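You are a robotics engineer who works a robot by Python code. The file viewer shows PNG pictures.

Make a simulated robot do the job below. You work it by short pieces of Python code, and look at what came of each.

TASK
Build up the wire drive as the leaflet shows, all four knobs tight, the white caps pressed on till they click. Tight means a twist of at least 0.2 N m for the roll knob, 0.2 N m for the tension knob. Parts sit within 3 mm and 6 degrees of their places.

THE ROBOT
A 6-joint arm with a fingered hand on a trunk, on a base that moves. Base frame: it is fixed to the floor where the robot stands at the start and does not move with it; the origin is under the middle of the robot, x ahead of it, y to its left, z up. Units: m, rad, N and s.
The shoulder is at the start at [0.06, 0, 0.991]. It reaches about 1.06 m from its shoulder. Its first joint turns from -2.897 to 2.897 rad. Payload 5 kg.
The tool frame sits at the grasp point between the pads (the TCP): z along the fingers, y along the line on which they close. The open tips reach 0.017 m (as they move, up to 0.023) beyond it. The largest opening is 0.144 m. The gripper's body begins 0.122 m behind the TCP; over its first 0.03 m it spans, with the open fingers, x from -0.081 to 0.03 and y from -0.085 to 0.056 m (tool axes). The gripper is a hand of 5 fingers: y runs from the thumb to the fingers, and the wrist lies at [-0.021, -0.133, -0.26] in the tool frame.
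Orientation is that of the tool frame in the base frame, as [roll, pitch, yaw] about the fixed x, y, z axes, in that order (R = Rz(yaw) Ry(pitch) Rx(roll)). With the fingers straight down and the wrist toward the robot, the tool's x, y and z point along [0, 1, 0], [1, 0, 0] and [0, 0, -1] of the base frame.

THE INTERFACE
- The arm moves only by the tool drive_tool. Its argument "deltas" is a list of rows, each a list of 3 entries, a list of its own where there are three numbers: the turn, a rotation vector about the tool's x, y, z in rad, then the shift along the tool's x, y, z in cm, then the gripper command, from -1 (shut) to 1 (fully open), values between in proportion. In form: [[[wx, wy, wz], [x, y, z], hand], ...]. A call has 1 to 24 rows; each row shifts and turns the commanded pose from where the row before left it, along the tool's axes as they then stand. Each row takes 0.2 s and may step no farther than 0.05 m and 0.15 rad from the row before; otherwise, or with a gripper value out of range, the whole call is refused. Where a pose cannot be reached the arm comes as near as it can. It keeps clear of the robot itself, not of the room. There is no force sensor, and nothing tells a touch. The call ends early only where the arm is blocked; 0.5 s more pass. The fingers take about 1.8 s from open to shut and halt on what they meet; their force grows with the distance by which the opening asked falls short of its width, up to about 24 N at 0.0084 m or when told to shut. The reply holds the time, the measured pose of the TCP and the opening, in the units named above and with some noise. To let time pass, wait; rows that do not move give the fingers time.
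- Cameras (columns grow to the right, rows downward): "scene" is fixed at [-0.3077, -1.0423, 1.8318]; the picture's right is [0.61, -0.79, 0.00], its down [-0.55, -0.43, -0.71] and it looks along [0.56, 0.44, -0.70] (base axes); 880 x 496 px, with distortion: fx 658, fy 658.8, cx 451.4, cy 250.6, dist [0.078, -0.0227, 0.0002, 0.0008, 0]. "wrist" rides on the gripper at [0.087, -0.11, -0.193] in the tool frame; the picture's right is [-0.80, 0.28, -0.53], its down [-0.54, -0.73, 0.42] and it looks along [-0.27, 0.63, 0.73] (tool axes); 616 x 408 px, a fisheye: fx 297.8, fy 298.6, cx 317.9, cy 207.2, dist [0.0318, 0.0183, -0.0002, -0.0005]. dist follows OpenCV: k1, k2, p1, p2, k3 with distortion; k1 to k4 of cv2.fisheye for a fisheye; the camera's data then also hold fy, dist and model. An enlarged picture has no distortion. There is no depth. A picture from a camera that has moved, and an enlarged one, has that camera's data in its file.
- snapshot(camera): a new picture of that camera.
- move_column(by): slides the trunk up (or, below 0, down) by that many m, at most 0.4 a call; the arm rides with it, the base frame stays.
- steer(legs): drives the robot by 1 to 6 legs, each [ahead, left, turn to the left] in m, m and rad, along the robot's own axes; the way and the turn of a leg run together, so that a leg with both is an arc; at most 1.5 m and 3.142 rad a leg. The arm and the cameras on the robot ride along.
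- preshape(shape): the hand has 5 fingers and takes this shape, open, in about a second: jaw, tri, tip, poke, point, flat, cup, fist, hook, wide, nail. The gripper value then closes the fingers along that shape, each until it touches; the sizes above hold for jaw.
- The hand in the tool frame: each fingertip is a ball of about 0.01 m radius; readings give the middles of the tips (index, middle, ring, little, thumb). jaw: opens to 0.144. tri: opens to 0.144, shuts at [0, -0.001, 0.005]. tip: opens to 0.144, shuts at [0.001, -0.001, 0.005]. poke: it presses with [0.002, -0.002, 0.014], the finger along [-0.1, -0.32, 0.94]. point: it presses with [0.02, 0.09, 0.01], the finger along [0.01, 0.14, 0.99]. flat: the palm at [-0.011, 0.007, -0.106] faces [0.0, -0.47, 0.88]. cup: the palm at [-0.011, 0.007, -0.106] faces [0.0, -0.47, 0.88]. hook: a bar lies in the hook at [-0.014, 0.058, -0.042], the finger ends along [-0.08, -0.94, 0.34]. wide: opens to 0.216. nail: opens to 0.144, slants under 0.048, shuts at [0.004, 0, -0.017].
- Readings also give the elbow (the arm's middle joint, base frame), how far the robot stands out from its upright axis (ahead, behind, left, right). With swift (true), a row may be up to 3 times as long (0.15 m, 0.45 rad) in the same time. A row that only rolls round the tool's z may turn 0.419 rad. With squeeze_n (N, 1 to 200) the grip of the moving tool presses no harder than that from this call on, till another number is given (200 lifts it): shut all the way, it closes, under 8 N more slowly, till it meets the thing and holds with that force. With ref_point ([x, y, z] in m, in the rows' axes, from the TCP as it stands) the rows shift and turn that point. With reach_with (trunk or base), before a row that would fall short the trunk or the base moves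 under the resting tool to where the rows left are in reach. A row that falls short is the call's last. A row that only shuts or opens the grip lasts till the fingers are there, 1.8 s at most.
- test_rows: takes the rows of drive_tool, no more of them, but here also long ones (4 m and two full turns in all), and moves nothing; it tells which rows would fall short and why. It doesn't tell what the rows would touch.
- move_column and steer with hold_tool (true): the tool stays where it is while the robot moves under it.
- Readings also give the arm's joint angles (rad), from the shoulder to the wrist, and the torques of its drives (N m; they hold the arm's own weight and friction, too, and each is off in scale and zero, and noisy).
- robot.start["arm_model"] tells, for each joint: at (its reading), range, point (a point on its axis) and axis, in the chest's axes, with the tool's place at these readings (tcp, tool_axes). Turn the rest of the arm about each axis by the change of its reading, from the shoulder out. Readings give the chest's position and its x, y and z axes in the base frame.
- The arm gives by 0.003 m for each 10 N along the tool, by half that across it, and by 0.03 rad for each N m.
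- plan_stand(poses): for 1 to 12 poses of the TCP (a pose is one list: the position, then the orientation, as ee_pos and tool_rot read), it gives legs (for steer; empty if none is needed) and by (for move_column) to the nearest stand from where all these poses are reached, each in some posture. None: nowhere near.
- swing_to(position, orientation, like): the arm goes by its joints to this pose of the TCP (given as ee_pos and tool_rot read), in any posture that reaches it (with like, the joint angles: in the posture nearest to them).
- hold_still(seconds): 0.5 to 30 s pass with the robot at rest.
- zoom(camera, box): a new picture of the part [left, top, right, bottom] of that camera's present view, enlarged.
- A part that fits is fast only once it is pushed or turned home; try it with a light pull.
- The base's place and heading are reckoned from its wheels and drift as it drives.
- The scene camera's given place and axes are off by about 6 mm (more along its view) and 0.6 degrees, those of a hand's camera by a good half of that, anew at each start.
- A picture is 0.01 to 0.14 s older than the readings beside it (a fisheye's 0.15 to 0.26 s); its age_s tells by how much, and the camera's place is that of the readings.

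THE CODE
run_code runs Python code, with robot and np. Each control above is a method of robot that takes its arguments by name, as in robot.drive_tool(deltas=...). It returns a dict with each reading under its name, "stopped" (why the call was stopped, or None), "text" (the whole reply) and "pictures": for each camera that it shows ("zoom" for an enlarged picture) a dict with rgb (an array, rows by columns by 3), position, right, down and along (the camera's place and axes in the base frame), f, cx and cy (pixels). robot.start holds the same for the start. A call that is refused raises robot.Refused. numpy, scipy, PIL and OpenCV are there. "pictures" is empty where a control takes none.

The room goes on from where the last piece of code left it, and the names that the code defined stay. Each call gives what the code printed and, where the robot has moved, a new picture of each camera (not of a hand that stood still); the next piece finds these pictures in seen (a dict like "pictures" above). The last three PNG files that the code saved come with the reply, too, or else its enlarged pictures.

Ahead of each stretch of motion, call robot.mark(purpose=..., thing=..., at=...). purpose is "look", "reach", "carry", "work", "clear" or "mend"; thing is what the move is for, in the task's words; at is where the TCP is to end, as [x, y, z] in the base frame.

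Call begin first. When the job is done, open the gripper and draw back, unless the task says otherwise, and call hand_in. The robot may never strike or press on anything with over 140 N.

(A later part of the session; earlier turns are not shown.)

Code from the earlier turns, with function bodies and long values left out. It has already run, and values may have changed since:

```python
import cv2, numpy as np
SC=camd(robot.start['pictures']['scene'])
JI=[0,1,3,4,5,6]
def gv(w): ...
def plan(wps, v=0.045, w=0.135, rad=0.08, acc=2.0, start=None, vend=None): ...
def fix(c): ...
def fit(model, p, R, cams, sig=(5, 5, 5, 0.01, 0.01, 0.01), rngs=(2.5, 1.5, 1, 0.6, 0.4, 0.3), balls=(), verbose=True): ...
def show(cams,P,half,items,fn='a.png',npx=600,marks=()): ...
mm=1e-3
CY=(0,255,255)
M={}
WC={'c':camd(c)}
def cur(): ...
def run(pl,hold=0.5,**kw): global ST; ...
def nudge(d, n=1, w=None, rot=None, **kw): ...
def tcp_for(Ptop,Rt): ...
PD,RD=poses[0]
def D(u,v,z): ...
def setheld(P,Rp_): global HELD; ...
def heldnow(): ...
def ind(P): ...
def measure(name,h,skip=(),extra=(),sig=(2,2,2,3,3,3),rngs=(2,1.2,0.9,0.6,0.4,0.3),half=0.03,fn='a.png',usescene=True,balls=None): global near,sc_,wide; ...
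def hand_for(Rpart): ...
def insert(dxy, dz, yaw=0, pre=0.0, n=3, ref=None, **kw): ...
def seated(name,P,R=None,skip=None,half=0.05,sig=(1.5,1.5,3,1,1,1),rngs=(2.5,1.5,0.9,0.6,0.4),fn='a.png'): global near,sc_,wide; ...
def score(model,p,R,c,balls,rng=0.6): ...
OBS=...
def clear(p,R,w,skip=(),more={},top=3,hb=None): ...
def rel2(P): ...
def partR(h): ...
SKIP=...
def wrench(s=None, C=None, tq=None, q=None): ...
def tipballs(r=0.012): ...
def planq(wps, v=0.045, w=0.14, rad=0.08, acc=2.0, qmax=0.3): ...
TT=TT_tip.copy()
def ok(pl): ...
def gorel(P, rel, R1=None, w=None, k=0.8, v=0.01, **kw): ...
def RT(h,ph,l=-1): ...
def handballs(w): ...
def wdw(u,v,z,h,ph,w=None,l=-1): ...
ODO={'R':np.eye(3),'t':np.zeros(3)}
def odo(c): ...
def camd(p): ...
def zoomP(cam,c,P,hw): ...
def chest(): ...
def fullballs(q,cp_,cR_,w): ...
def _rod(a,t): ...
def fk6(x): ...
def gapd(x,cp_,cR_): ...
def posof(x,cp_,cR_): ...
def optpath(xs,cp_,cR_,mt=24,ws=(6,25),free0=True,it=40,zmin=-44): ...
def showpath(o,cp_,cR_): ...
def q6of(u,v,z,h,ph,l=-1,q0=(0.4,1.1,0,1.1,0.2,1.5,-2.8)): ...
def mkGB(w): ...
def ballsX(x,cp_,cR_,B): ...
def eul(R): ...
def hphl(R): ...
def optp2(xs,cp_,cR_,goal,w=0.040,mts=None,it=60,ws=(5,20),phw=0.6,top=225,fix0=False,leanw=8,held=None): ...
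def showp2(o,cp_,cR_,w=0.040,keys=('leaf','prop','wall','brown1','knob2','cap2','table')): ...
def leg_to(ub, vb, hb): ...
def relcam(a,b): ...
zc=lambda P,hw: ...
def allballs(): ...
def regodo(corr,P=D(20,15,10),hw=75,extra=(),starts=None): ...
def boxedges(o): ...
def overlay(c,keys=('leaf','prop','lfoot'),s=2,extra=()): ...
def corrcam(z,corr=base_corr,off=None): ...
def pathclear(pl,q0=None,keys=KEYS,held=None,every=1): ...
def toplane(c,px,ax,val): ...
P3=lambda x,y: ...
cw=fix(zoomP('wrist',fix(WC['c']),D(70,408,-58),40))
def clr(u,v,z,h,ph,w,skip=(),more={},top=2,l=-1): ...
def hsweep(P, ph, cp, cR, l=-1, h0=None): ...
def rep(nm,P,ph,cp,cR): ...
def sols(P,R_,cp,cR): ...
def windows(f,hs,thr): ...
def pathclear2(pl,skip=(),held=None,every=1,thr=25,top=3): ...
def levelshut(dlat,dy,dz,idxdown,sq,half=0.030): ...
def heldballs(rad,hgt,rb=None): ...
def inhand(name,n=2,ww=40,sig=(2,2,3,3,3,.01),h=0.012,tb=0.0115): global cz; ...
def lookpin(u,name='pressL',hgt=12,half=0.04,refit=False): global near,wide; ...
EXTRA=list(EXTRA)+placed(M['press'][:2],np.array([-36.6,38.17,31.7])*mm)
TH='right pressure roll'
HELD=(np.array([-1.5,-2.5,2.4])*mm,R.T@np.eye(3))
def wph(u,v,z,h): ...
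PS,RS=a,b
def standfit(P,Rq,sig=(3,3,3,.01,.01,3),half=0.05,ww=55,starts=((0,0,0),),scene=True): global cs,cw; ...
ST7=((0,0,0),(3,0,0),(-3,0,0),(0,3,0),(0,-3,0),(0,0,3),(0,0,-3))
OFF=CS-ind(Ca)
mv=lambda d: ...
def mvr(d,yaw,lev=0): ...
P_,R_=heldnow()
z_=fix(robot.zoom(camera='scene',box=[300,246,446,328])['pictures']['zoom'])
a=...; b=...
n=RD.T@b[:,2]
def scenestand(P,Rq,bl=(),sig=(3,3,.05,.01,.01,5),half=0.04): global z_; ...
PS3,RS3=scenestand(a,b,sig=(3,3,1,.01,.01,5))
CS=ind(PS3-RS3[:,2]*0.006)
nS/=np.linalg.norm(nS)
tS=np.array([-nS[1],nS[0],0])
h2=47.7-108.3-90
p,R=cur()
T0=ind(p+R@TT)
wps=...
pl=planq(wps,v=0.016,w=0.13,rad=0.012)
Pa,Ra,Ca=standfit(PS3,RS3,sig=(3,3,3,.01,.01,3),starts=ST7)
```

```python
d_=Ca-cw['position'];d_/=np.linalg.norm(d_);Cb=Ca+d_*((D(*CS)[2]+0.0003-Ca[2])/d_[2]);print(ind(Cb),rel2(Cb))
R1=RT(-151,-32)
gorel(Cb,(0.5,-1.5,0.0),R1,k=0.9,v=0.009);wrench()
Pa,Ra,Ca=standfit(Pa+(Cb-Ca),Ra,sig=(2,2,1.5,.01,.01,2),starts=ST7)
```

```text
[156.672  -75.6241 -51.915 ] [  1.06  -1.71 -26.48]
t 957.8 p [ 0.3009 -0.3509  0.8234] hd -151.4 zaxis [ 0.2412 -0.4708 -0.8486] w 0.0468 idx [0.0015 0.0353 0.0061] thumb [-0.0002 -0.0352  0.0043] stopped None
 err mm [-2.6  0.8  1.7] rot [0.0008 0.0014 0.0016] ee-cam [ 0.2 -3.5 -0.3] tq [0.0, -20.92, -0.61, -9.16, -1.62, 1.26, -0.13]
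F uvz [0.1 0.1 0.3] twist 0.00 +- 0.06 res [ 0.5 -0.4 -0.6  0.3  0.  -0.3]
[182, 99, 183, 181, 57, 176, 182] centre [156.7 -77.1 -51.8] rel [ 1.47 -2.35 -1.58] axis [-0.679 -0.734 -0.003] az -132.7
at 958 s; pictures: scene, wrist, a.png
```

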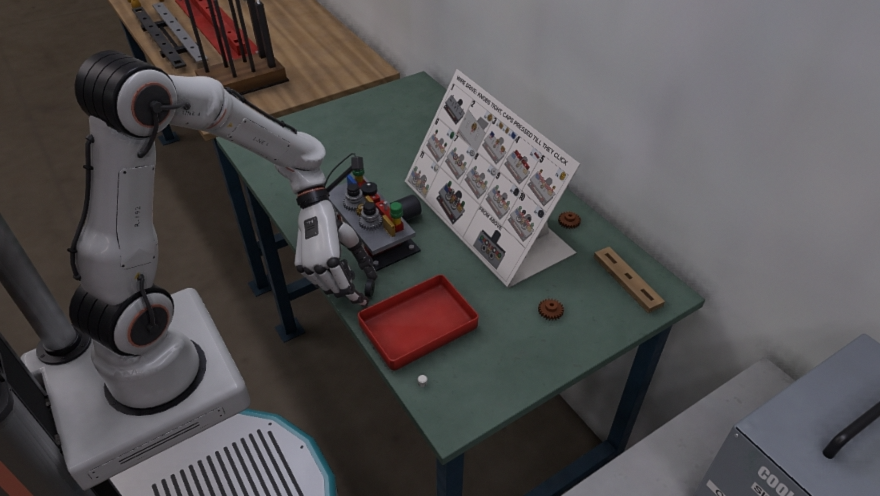

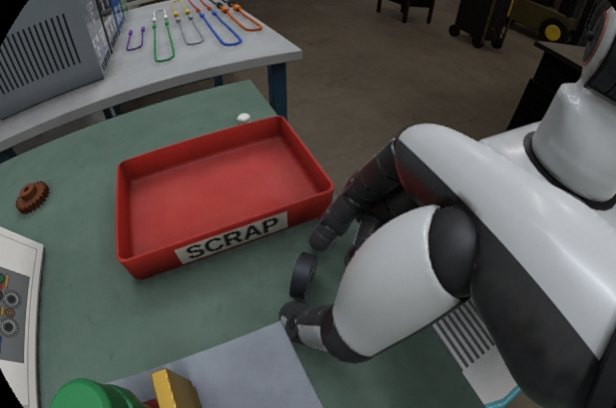

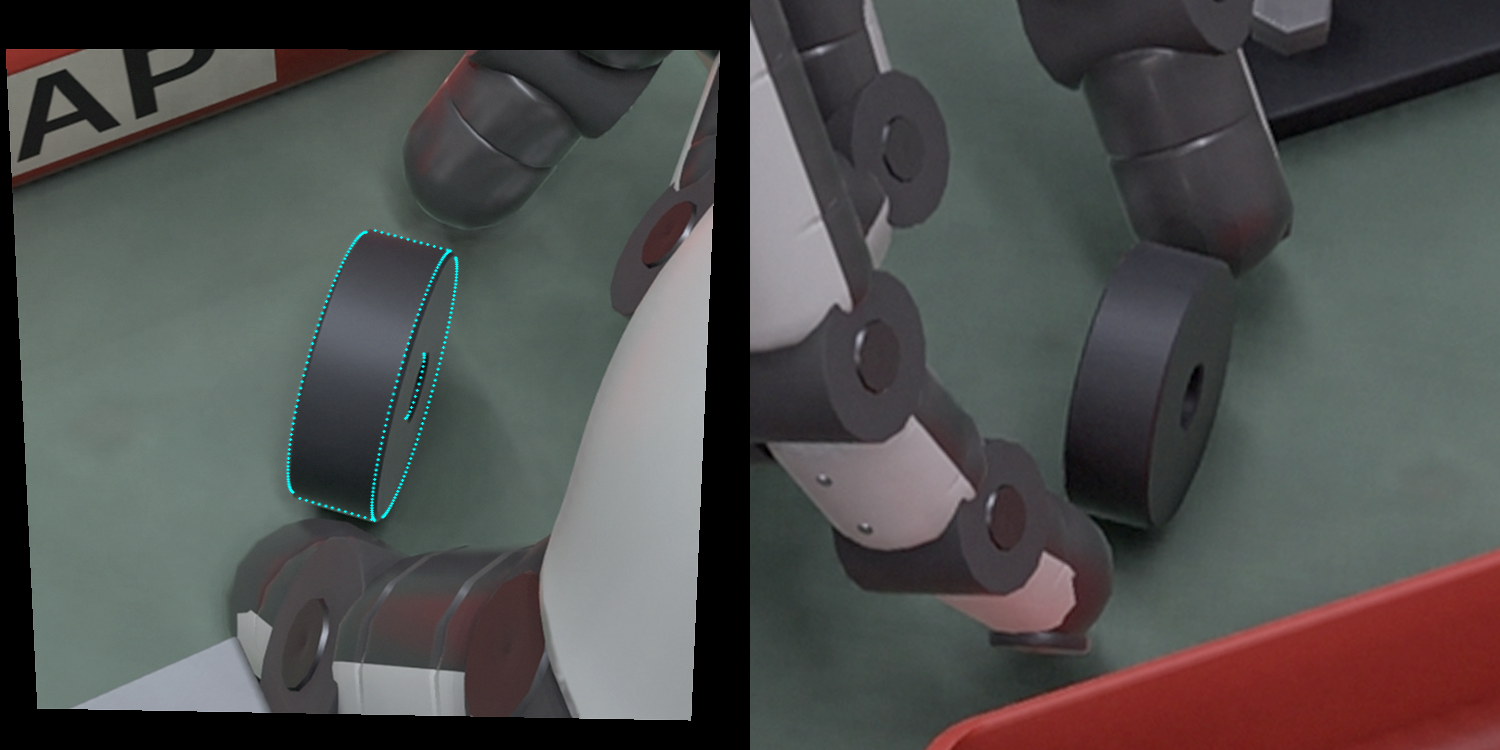

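```python
levelshut(1.2,-1.0,-1.5,0,12);wrench()
Pa,Ra,Ca=standfit(Pa,Ra,sig=(2,2,1.5,3,3,3),starts=ST7)
```

```text
t 959.7 p [ 0.3024 -0.3519  0.8221] hd -151.4 zaxis [ 0.2424 -0.4708 -0.8483] w 0.0334 idx [-0.0006  0.0253  0.0048] thumb [-0.0001 -0.0272  0.0048] stopped None
 err mm [ 0.  -0.4  0.2] rot [-0.0002 -0.0009  0.0009] ee-cam [-0.1 -1.3 -2.7] tq [0.06, -21.1, -0.52, -9.01, -1.79, 1.34, -0.13]
F uvz [-0.4  0.2 -0.4] twist -0.07 +- 0.06 res [ 0.2 -0.1 -0.2  0.1  0.  -0.1]
[137, 112, 132, 142, 116, 146, 116] centre [156.2 -77.8 -48.3] rel [-0.94 -1.55  3.22] axis [-0.671 -0.741 -0.005] az -132.1
at 960 s; pictures: scene, wrist, a.png
```

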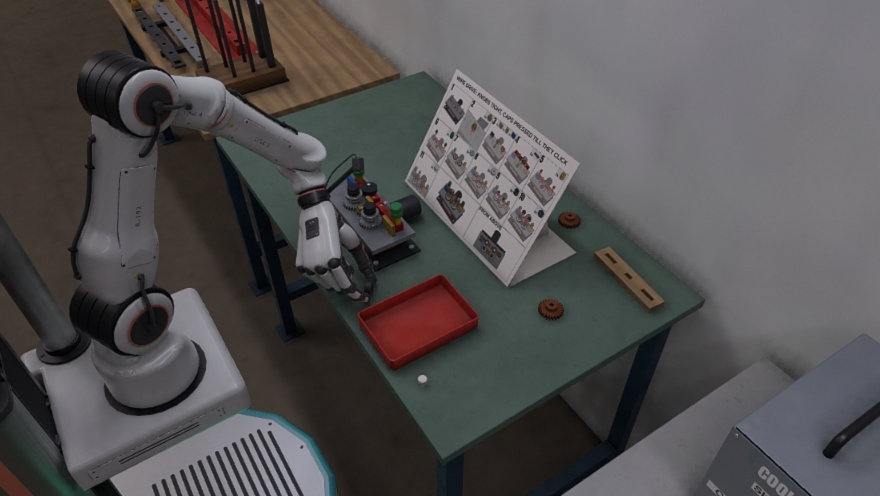

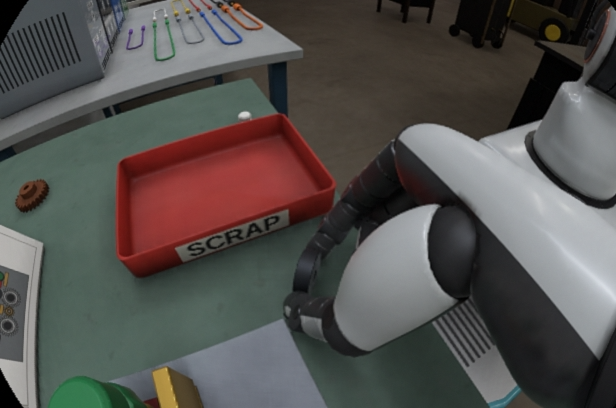

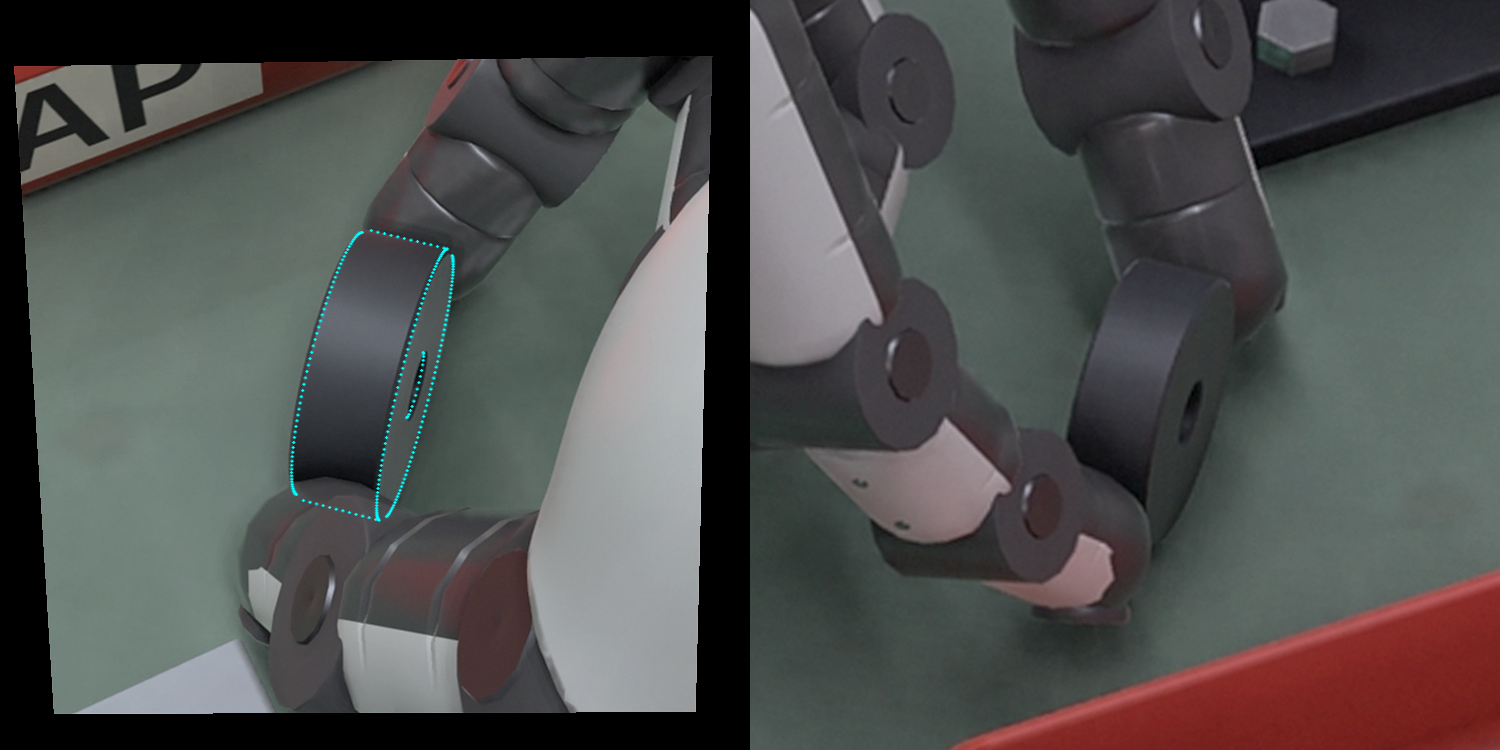

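```python
d_=Ca-cw['position'];d_/=np.linalg.norm(d_);sh=d_*((D(0,0,-51.7)[2]+0.0003-Ca[2])/d_[2]);print(rel2(Ca+sh));setheld(Pa+sh,Ra);HBp=heldballs(0.0186,0.012)
Rt=hand_for(partR(-68));print(hphl(Rt))
p,R=cur();T0=ind(p+R@TT)
wps=[wdw(T0[0]+5,T0[1]-5,-20,-149,-29),wdw(160,-72,45,-122,-3),wdw(135,-42,88,-95,24,l=0),wdw(85,0,100,-75,45,l=0.5),wph(44,32,97,-69),wph(34,36,87,-68)]
pl=planq(wps,v=0.028,w=0.14,rad=0.025);q=pathclear2(pl,skip=['press1'],held=(0.034,HBp));print(len(pl['rows']))
```

```text
[-0.48 -0.04  0.3 ]
[-69.3041  58.1898  -1.5311]
0 [159. -79. -45.] [-150.  -31.   -1.] [-0.42  0.28  2.15 -1.16  1.57  2.85] dq0.04  table:4held plate:15thum tray:24idx
1 [162. -81. -24.] [-149.  -30.   -1.] [-0.41  0.22  2.15 -1.16  1.6   2.76] dq0.09  plate:16thum table:24held
2 [162. -81.  -9.] [-145.  -25.   -2.] [-0.39  0.16  2.15 -1.16  1.62  2.59] dq0.17  plate:20thum
3 [162. -79.   4.] [-139.  -20.   -3.] [-0.36  0.12  2.13 -1.15  1.62  2.4 ] dq0.20  plate:21tnai
4 [161. -77.  17.] [-133.  -14.   -3.] [-0.32  0.09  2.11 -1.14  1.64  2.19] dq0.20  
5 [160. -74.  31.] [-128.   -8.   -2.] [-0.29  0.07  2.07 -1.13  1.66  1.99] dq0.20  
6 [158. -70.  43.] [-122.   -3.   -1.] [-0.26  0.07  2.02 -1.11  1.68  1.79] dq0.20  
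7 [154. -65.  53.] [-116.    3.   -2.] [-0.26  0.11  1.95 -1.14  1.75  1.6 ] dq0.19  
8 [149. -59.  63.] [-111.    8.   -2.] [-0.26  0.15  1.88 -1.17  1.81  1.42] dq0.18  
9 [144. -53.  72.] [-105.   14.   -2.] [-0.27  0.19  1.8  -1.21  1.88  1.24] dq0.18  
10 [138. -46.  80.] [-100.   20.   -1.] [-0.27  0.24  1.73 -1.25  1.94  1.06] dq0.18  
11 [130. -39.  87.] [-94.  25.  -0.] [-0.29  0.3   1.65 -1.3   2.01  0.89] dq0.17  
12 [118. -28.  92.] [-89.  31.  -1.] [-0.33  0.38  1.56 -1.39  2.1   0.73] dq0.16  
13 [104. -16.  95.] [-83.  37.  -1.] [-0.37  0.46  1.47 -1.49  2.18  0.56] dq0.16  
14 [91. -5. 98.] [-77.  43.  -0.] [-0.4   0.53  1.38 -1.58  2.26  0.4 ] dq0.16  
15 [73.  9. 97.] [-74.  49.  -0.] [-0.44  0.64  1.26 -1.71  2.38  0.22] dq0.18  kR:22idx
16 [53. 25. 92.] [-71.  56.  -1.] [-0.48  0.77  1.11 -1.9   2.54 -0.01] dq0.23  kR:17idx
17 [39. 34. 85.] [-70.  58.  -2.] [-0.5   0.84  1.04 -1.98  2.6  -0.1 ] dq0.09  kR:14inai
18 [34. 36. 81.] [-69.  58.  -2.] [-0.51  0.86  1.02 -1.98  2.6  -0.1 ] dq0.01  kR:13inai bkR:25thum
19
at 960 s; pictures: none, as the robot has not moved
```

```python
assert ok(pl);robot.mark(purpose='carry',thing=TH,at=list(map(float,D(36.6,38.17,45))));run(pl,hold=0.5)
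ODO['t']=ODO['t']+np.array([0,-0.002,0]);WC['c']=camd(robot.snapshot(camera='wrist')['pictures']['wrist'])
P_,R_=measure('pressL',0.012,skip=SKIP,extra=EXTRA,sig=(3,3,3,4,4,.01),rngs=(3,2,1.2,0.9,0.6,0.4,0.3),half=0.05);print(HELD[0]*1e3)
```

```text
rows 19 ikerr 0.0000 maxdq 0.23 sv 0.051 q4 1.02..2.15 q [-0.51  0.86  0.    1.02 -1.98  2.6  -0.1 ] leaf ('kn1', np.float64(0.113))
every row is in reach
t 965.2 p [ 0.4558 -0.273   0.9525] hd -68.4 zaxis [-0.7867 -0.3168 -0.5299] w 0.0328 idx [-0.0006  0.0253  0.0048] thumb [-0.0001 -0.0272  0.0048] stopped None
 err mm [ 0.2 -0.7 -1.1] rot [ 0.0054 -0.0016 -0.0071] ee-cam [-1.5 -4.   0.7] tq [-0.13, -36.75, -0.34, -13.42, -2.91, -1.28, 0.11]
reg shift mm [ 1.33 -3.43 -0.97] deg [0.07 0.36 0.15] scores [2184, 1986, 1932, 1188, 1066]
fit [ 0.4569 -0.2756  0.9553] d mm [3.23 3.16 0.38] deg [-1.43  0.78  0.  ] inl [0.74, 0.58]
top [35.37 41.47 85.33] bottom [35.65 41.33 73.33] rel [3.5 3.2 6.9] axis [-0.023  0.012  1.   ] yaw 39.1
[-2.7983 -2.6644 -2.6238]
at 965 s; pictures: scene, wrist, a.png
```

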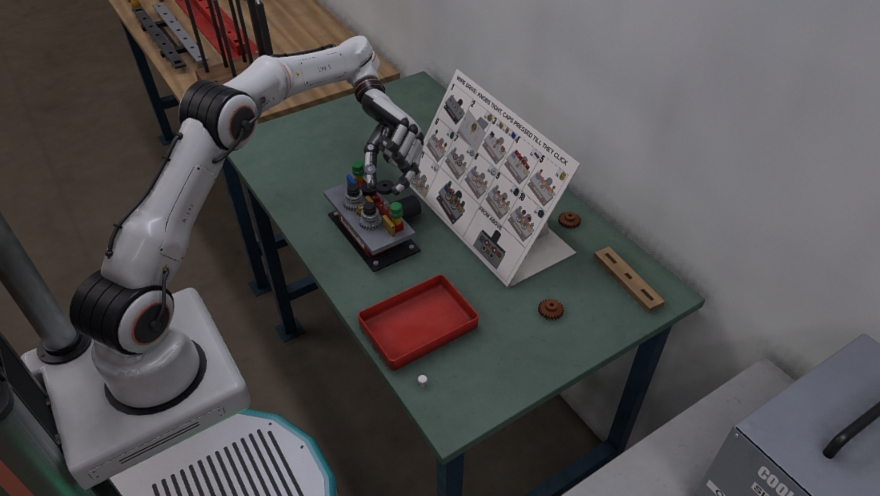

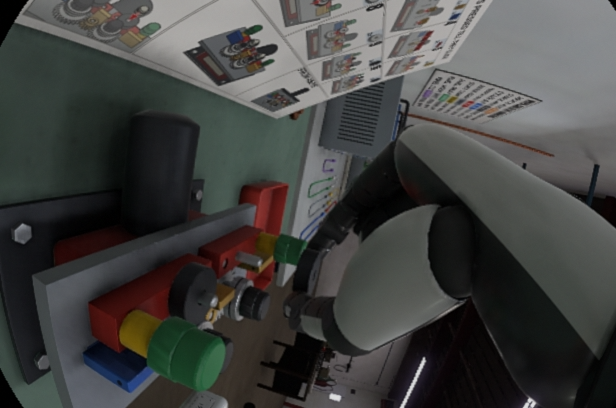

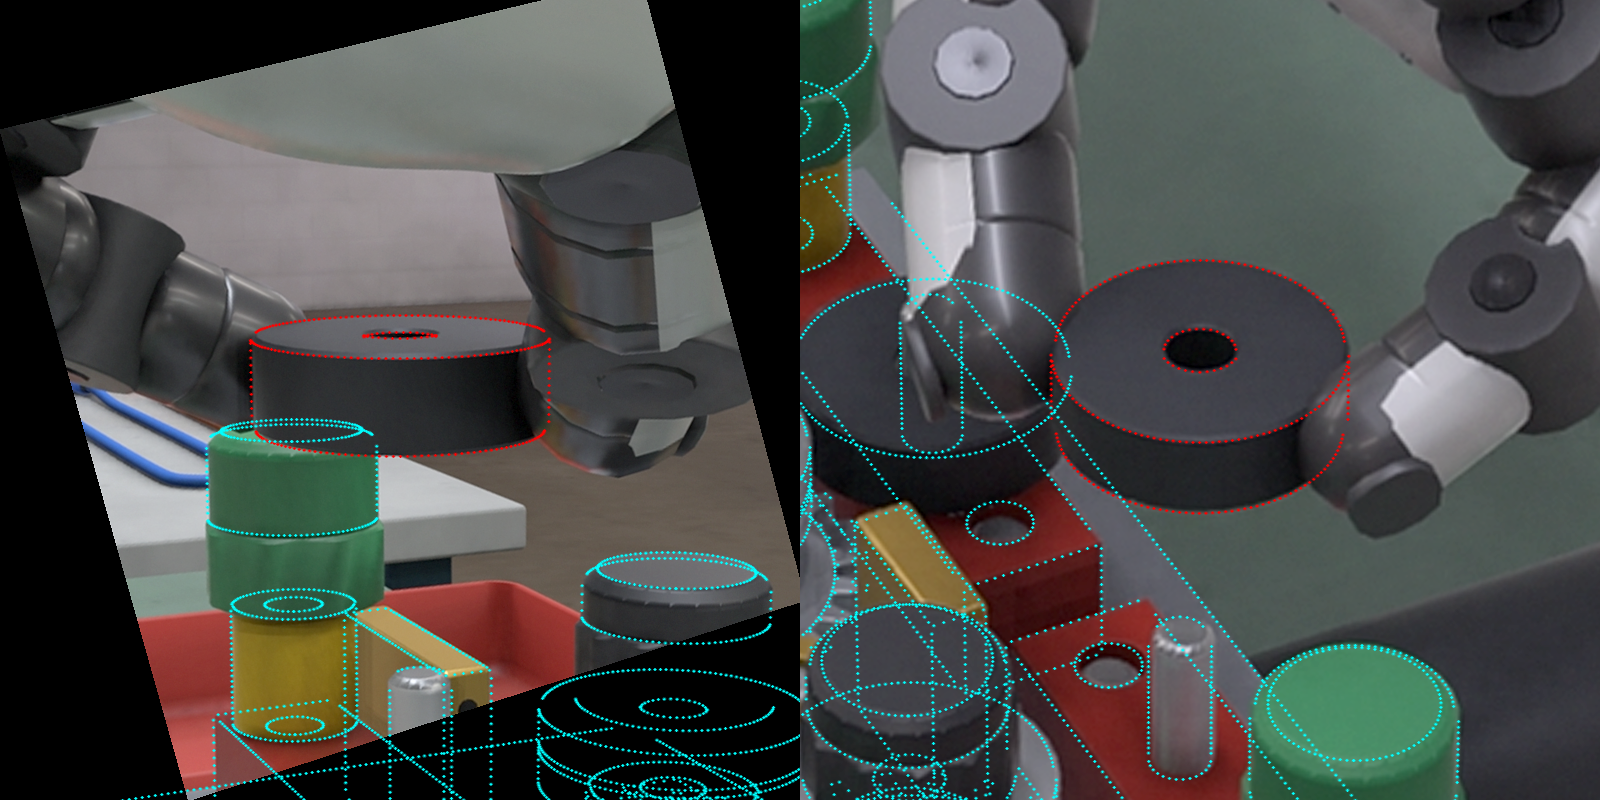

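```python
HBp=heldballs(0.0186,0.012)
for h in (-62,-65,-68,-71):
    Rt=hand_for(partR(h));print(h,[(zb,clear(tcp_for(D(36.6,38.17,zb+12),Rt),Rt,0.034,skip=('apR','knob2','rL','rR','press1'),hb=handballs,top=2),clear(tcp_for(D(36.6,38.17,zb+12),Rt),Rt,0.041,skip=('apR','knob2','rL','rR','press1'),hb=handballs,top=1)) for zb in (44,36)])
P_,R_=heldnow();b=ind(P_);Rt=hand_for(partR(-68));k=0.85
tg=np.array([b[0]+k*(36.6-b[0]),b[1]+k*(38.17-b[1])])
wps=[(tcp_for(D(tg[0],tg[1],74),Rt),Rt,None),(tcp_for(D(tg[0],tg[1],57.0),Rt),Rt,None)]
pl=plan(wps,v=0.008,w=0.06,rad=0.006,acc=1);q=pathclear2(pl,skip=['press1'],held=(0.034,HBp),thr=12)
run(pl,hold=0.5);wrench()
P_,R_=measure('pressL',0.012,skip=SKIP,extra=EXTRA,sig=(2,2,2,2,2,.01),half=0.04);print(HELD[0]*1e3)
```

```text
-62 [(44, [(-0.7, 'thumb', 'bkR'), (6.6, 'inail', 'kR')], [(-0.8, 'thumb', 'bkR')]), (36, [(-0.7, 'thumb', 'bkR'), (1.2, 'thumb', 'roR')], [(-0.8, 'thumb', 'bkR')])]
-65 [(44, [(0.6, 'thumb', 'bkR'), (5.1, 'inail', 'kR')], [(0.7, 'thumb', 'bkR')]), (36, [(0.6, 'thumb', 'bkR'), (1.7, 'thumb', 'roR')], [(0.7, 'thumb', 'bkR')])]
-68 [(44, [(1.9, 'thumb', 'bkR'), (3.7, 'inail', 'kR')], [(2.2, 'thumb', 'bkR')]), (36, [(1.9, 'thumb', 'bkR'), (2.4, 'thumb', 'roR')], [(2.0, 'thumb', 'gM')])]
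-71 [(44, [(2.4, 'inail', 'kR'), (3.2, 'thumb', 'bkR')], [(1.3, 'inail', 'kR')]), (36, [(2.7, 'idx', 'kR'), (2.9, 'thumb', 'gM')], [(1.5, 'thumb', 'gM')])]
0 [40. 38. 75.] [-68.  58.  -0.] [-0.5   0.85  1.04 -1.93  2.56 -0.06] dq0.04  kR:7inai
1 [40. 37. 68.] [-68.  57.   0.] [-0.5   0.84  1.07 -1.88  2.51 -0.  ] dq0.06  kR:4inai
2 [40. 36. 61.] [-68.  57.   0.] [-0.5   0.84  1.08 -1.86  2.48  0.03] dq0.03  kR:4inai bkR:6tnai
3 [40. 36. 54.] [-68.  57.   0.] [-0.5   0.85  1.09 -1.84  2.47  0.05] dq0.02  bkR:3thum kR:4inai apR:11held
4 [40. 36. 50.] [-68.  57.   0.] [-0.5   0.85  1.09 -1.83  2.46  0.06] dq0.01  bkR:2thum kR:4inai apR:8held
t 967.8 p [ 0.4553 -0.2752  0.9217] hd -67.9 zaxis [-0.7751 -0.3156 -0.5474] w 0.0319 idx [-0.0006  0.0253  0.0048] thumb [-0.0006 -0.0269  0.0045] stopped None
 err mm [ 1.   3.2 -1.5] rot [-0.0051 -0.0045  0.0013] ee-cam [-0.5 -2.2  1.7] tq [0.0, -36.99, -0.52, -12.9, -2.84, -0.87, 0.12]
F uvz [-0.1  0.1 -0.6] twist 0.02 +- 0.08 res [ 0.1 -1.3  0.6  0.4 -0.3  0.2]
reg shift mm [ 0.88 -3.07 -0.7 ] deg [ 0.03  0.11 -0.01] scores [2512, 2077, 1887, 1740, 1354]
fit [ 0.4556 -0.2756  0.9249] d mm [-0.16 -0.08  0.17] deg [ 0.47  0.44 -0.  ] inl [0.73, 0.58]
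top [35.8  40.29 54.97] bottom [35.78 40.22 42.97] rel [3.2 3.1 7.2] axis [0.002 0.006 1.   ] yaw 39.4
[-3.041  -2.6538 -2.5693]
at 968 s; pictures: scene, wrist, a.png
```

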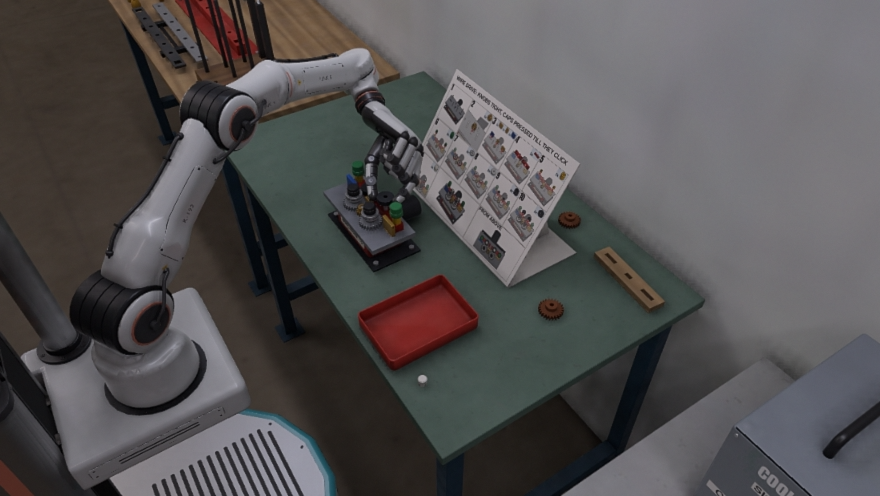

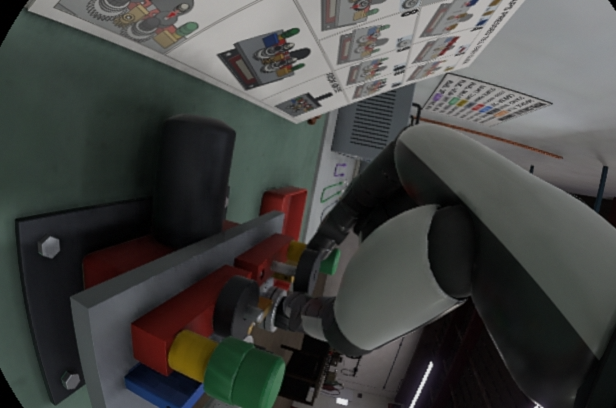

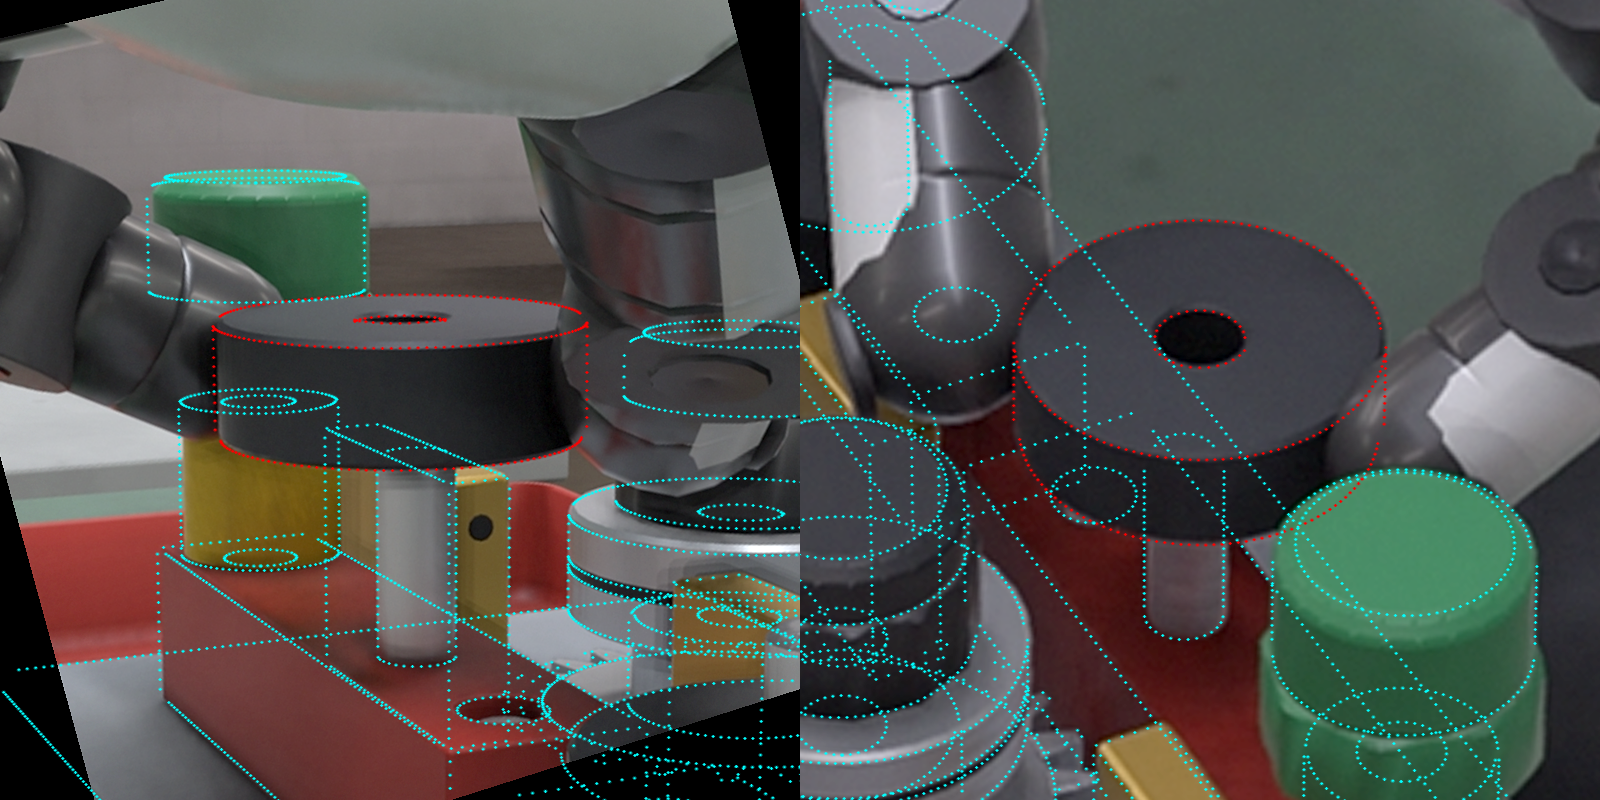

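```python
insert((0.8,-1.8),5.5,n=4);F,tw=wrench()
P_,R_=measure('pressL',0.012,skip=SKIP,extra=EXTRA,sig=(2,2,2,4,4,.01),half=0.04);print(HELD[0]*1e3)
p,R=cur();print(clear(p,R,0.034,skip=('apR','knob2','rL','rR','press1'),hb=handballs),clear(p,R,0.041,skip=('apR','knob2','rL','rR','press1'),hb=handballs))
```

```text
t 969.6 p [ 0.4524 -0.2749  0.9186] hd -68.1 zaxis [-0.7771 -0.3121 -0.5465] w 0.0325 idx [-0.0006  0.0253  0.0048] thumb [-0.0026 -0.0266  0.0044] stopped None
 err mm [-1.8  3.5  3.1] rot [ 0.001  -0.0003 -0.0033] ee-cam [-0.6 -2.4  0.7] tq [0.98, -35.23, -0.37, -11.18, -2.41, -0.53, 0.17]
F uvz [-2.3  1.6  2.8] twist 0.01 +- 0.08 res [-0.2 -1.8  1.4  0.2 -0.4  0.4]
reg shift mm [ 1.21 -3.35 -1.11] deg [-0.04  0.01  0.08] scores [2423, 2064, 1840, 1609, 1517]
fit [ 0.4529 -0.2759  0.9219] d mm [-0.12 -0.32  0.49] deg [ 1.29  0.59 -0.  ] inl [0.73, 0.59]
top [36.95 37.86 51.95] bottom [36.7  37.59 39.95] rel [3.1 2.8 7.6] axis [0.02  0.023 1.   ] yaw 39.3
[-3.5781 -2.4057 -2.6453]
[(1.9, 'thumb', 'bkR'), (3.6, 'inail', 'kR'), (5.1, 'thumb', 'roR')] [(2.2, 'thumb', 'bkR'), (2.9, 'inail', 'kR'), (4.8, 'thumb', 'gM')]
at 970 s; pictures: scene, wrist, a.png
```

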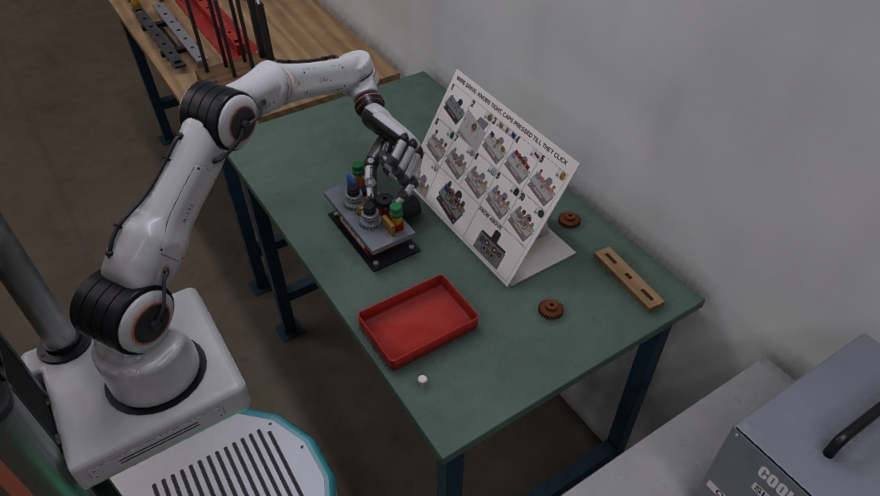

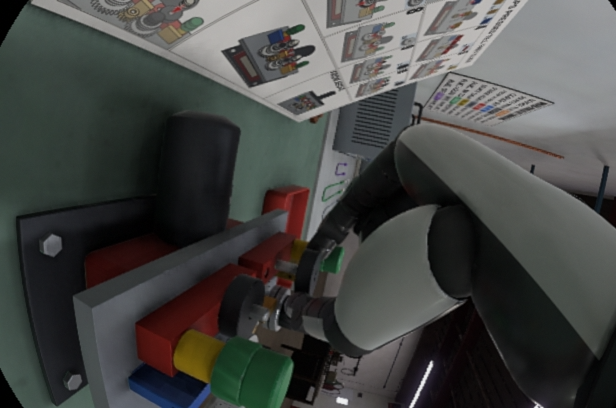

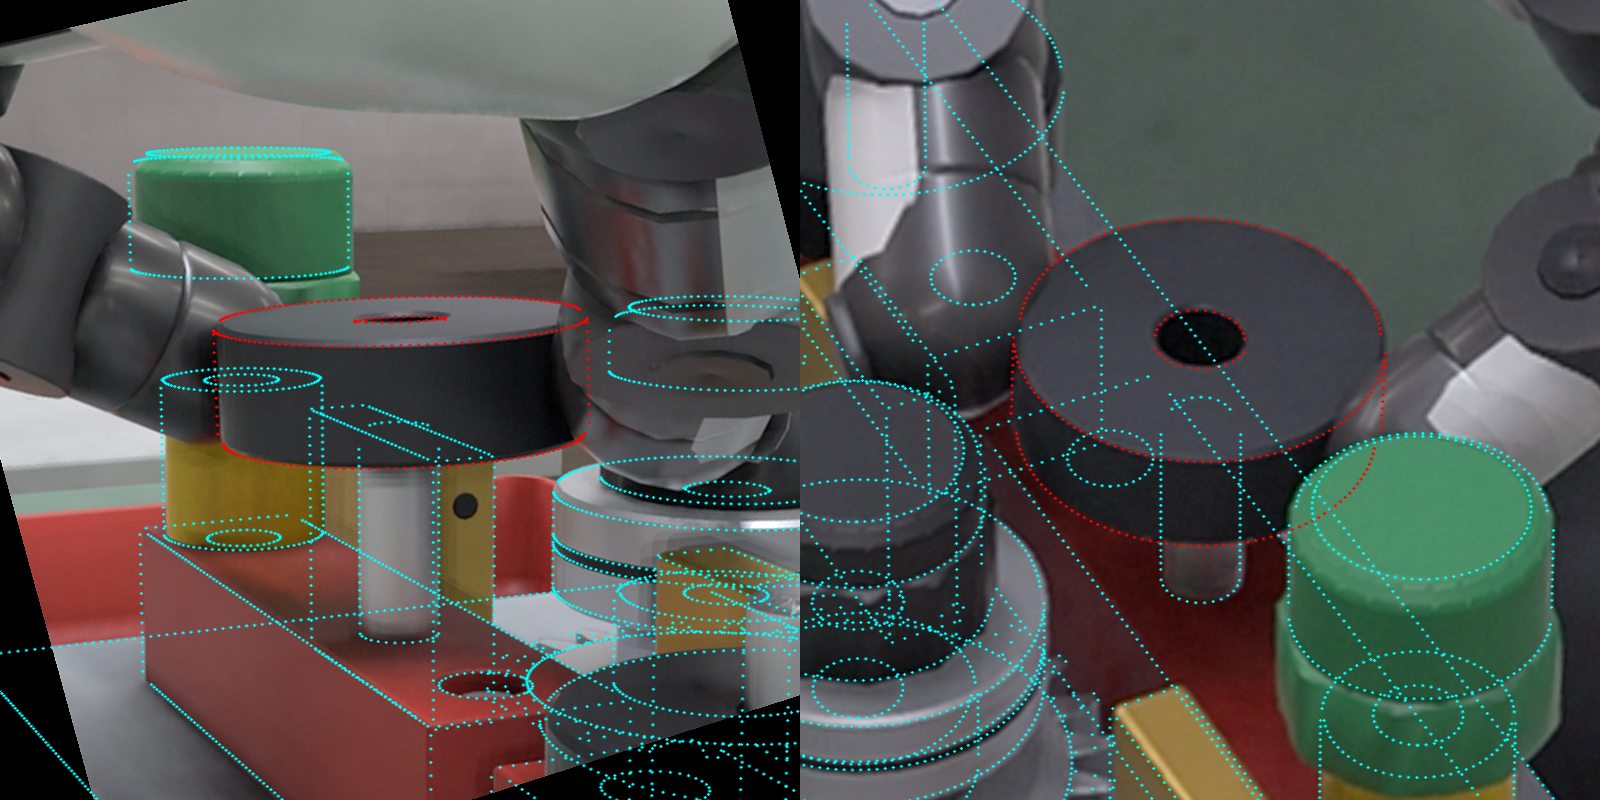

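```python
insert((-0.3,0.3),2.0,yaw=-4.5,n=2);F,tw=wrench()
P_,R_=measure('pressL',0.012,skip=SKIP,extra=EXTRA,sig=(2,2,2,4,4,.01),half=0.04);print(HELD[0]*1e3)
p,R=cur();print(clear(p,R,0.034,skip=('apR','knob2','rL','rR','press1'),hb=handballs),clear(p,R,0.041,skip=('apR','knob2','rL','rR','press1'),hb=handballs))
```

```text
t 971.1 p [ 0.4524 -0.2751  0.9147] hd -72.4 zaxis [-0.7982 -0.2546 -0.5459] w 0.0329 idx [-0.0006  0.0253  0.0048] thumb [ 0.0005 -0.0267  0.0042] stopped None
 err mm [-1.4  3.  -0.8] rot [-0.0016 -0.0004  0.0025] ee-cam [-0.6 -1.6  2.2] tq [-0.16, -37.69, -0.86, -12.76, -2.72, -1.03, 0.11]
F uvz [ 0.2  0.2 -0.8] twist 0.01 +- 0.08 res [-0.  -1.4  0.9  0.4 -0.4  0.3]
reg shift mm [ 0.47 -2.91  0.57] deg [-0.05 -0.1  -0.14] scores [1927, 1854, 1664, 1449, 1233]
fit [ 0.453  -0.2757  0.9189] d mm [ 0.61 -0.16 -0.74] deg [-1.88 -1.   -0.  ] inl [0.73, 0.61]
top [36.78 37.86 48.98] bottom [36.84 37.96 36.98] rel [3.9 2.4 6.9] axis [-0.005 -0.009  1.   ] yaw 34.8
[-2.6651 -2.0711 -2.6807]
[(1.8, 'idx', 'kR'), (3.2, 'thumb', 'gM'), (3.5, 'thumb', 'bkR')] [(0.6, 'idx', 'kR'), (2.0, 'thumb', 'gM'), (4.2, 'thumb', 'bkR')]
at 971 s; pictures: scene, wrist, a.png
```

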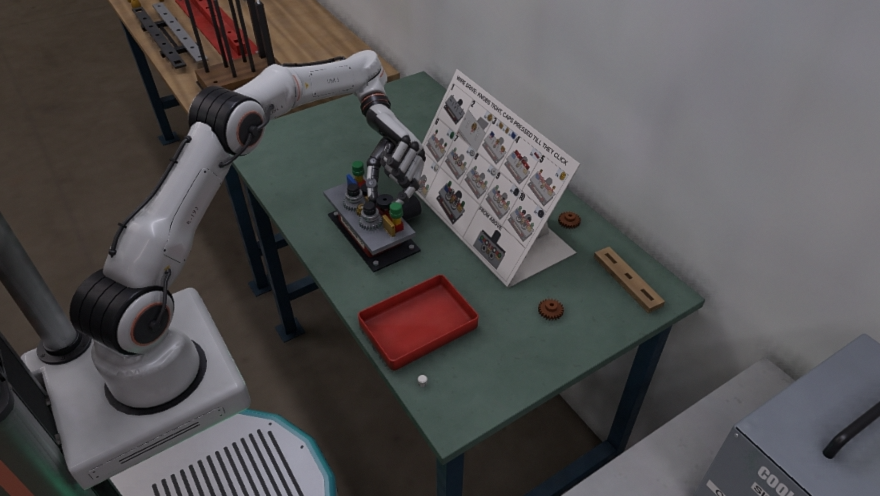

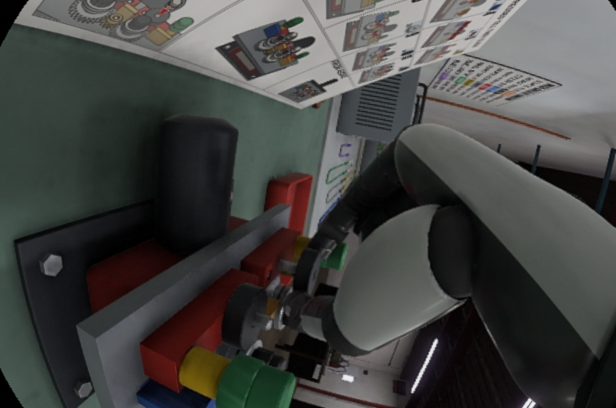

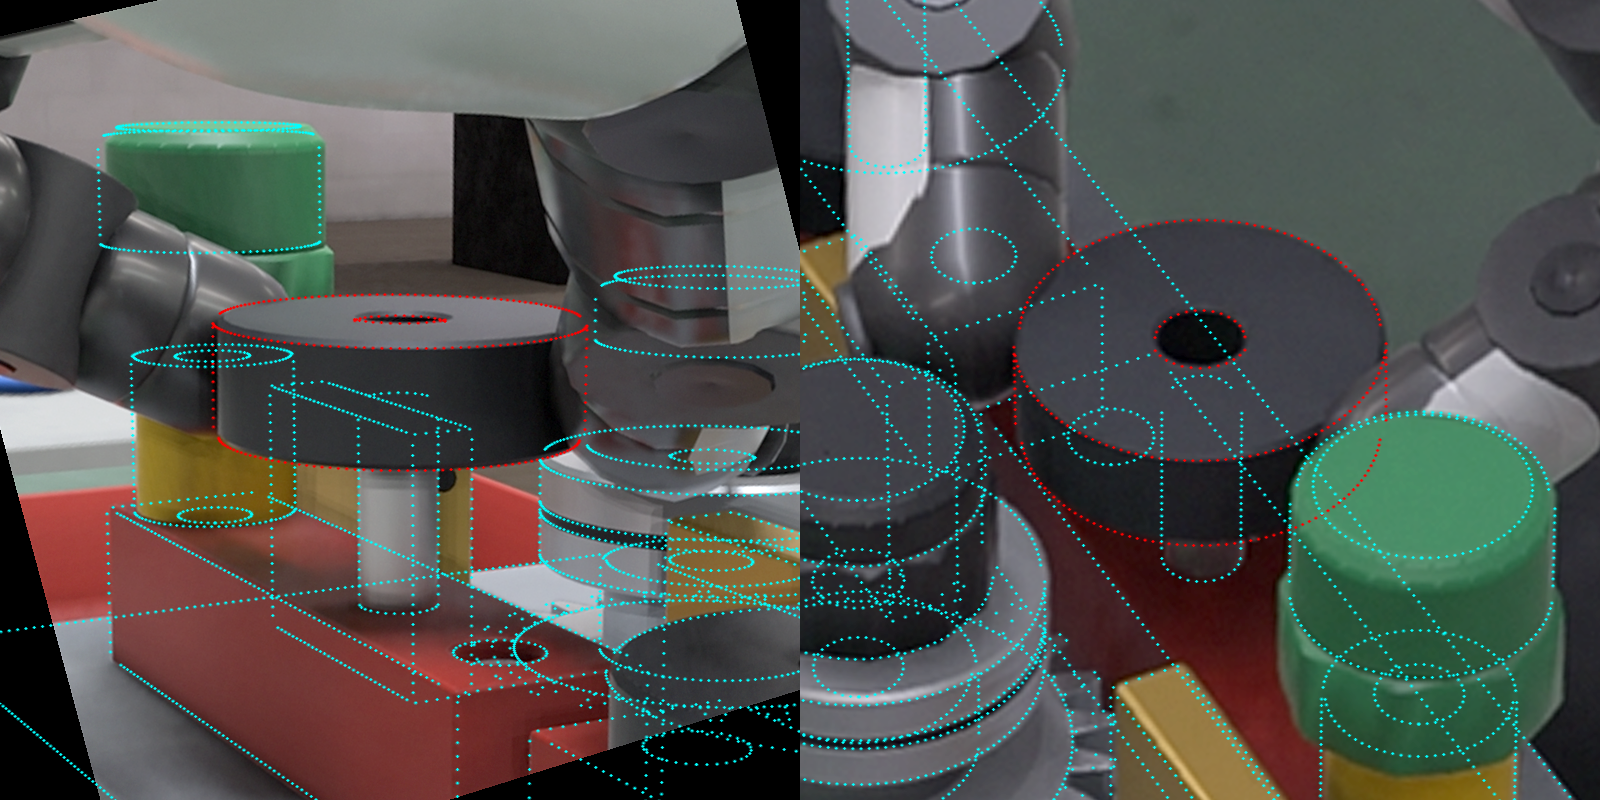

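```python
p,R=cur();d=-RD[:,2]*0.0012
run(dict(rows=[[[0,0,0],(100*R.T@d).tolist(),-1],[[0,0,0],[0,0,0],gv(0.040)]],P=[p+d],R=[R],w=0.040),hold=0.5);wrench()
P_,R_=seated('pressL',D(36.6,38.17,31.7),half=0.045)
```

```text
t 973.2 p [ 0.4513 -0.275   0.9137] hd -72.6 zaxis [-0.7989 -0.2516 -0.5463] w 0.0421 idx [0.0002 0.0313 0.0061] thumb [-0.0004 -0.0328  0.0042] stopped None
 err mm [-1.5  2.9 -0.3] rot [ 0.0022  0.0016 -0.0004] ee-cam [ 1.3 -1.8  2.3] tq [0.16, -36.62, -0.53, -13.0, -2.66, -1.0, 0.09]
F uvz [-0.3  0.4 -0.2] twist -0.01 +- 0.08 res [ 0.5 -0.2 -0.8  0.6 -0.2 -0.2]
reg shift mm [ 1.75 -2.47  0.17] deg [0.07 0.09 0.31] scores [2205, 1866, 1829, 1579, 1121]
fit [ 0.4534 -0.2761  0.9018] d mm [ 0.15 -0.48  0.17] deg [-0.19  0.    0.  ] inl [0.87, 0.43]
top at [37.01 38.46 31.87] axis [-0.003 -0.001  1.   ]
at 973 s; pictures: scene, wrist, a.png
```

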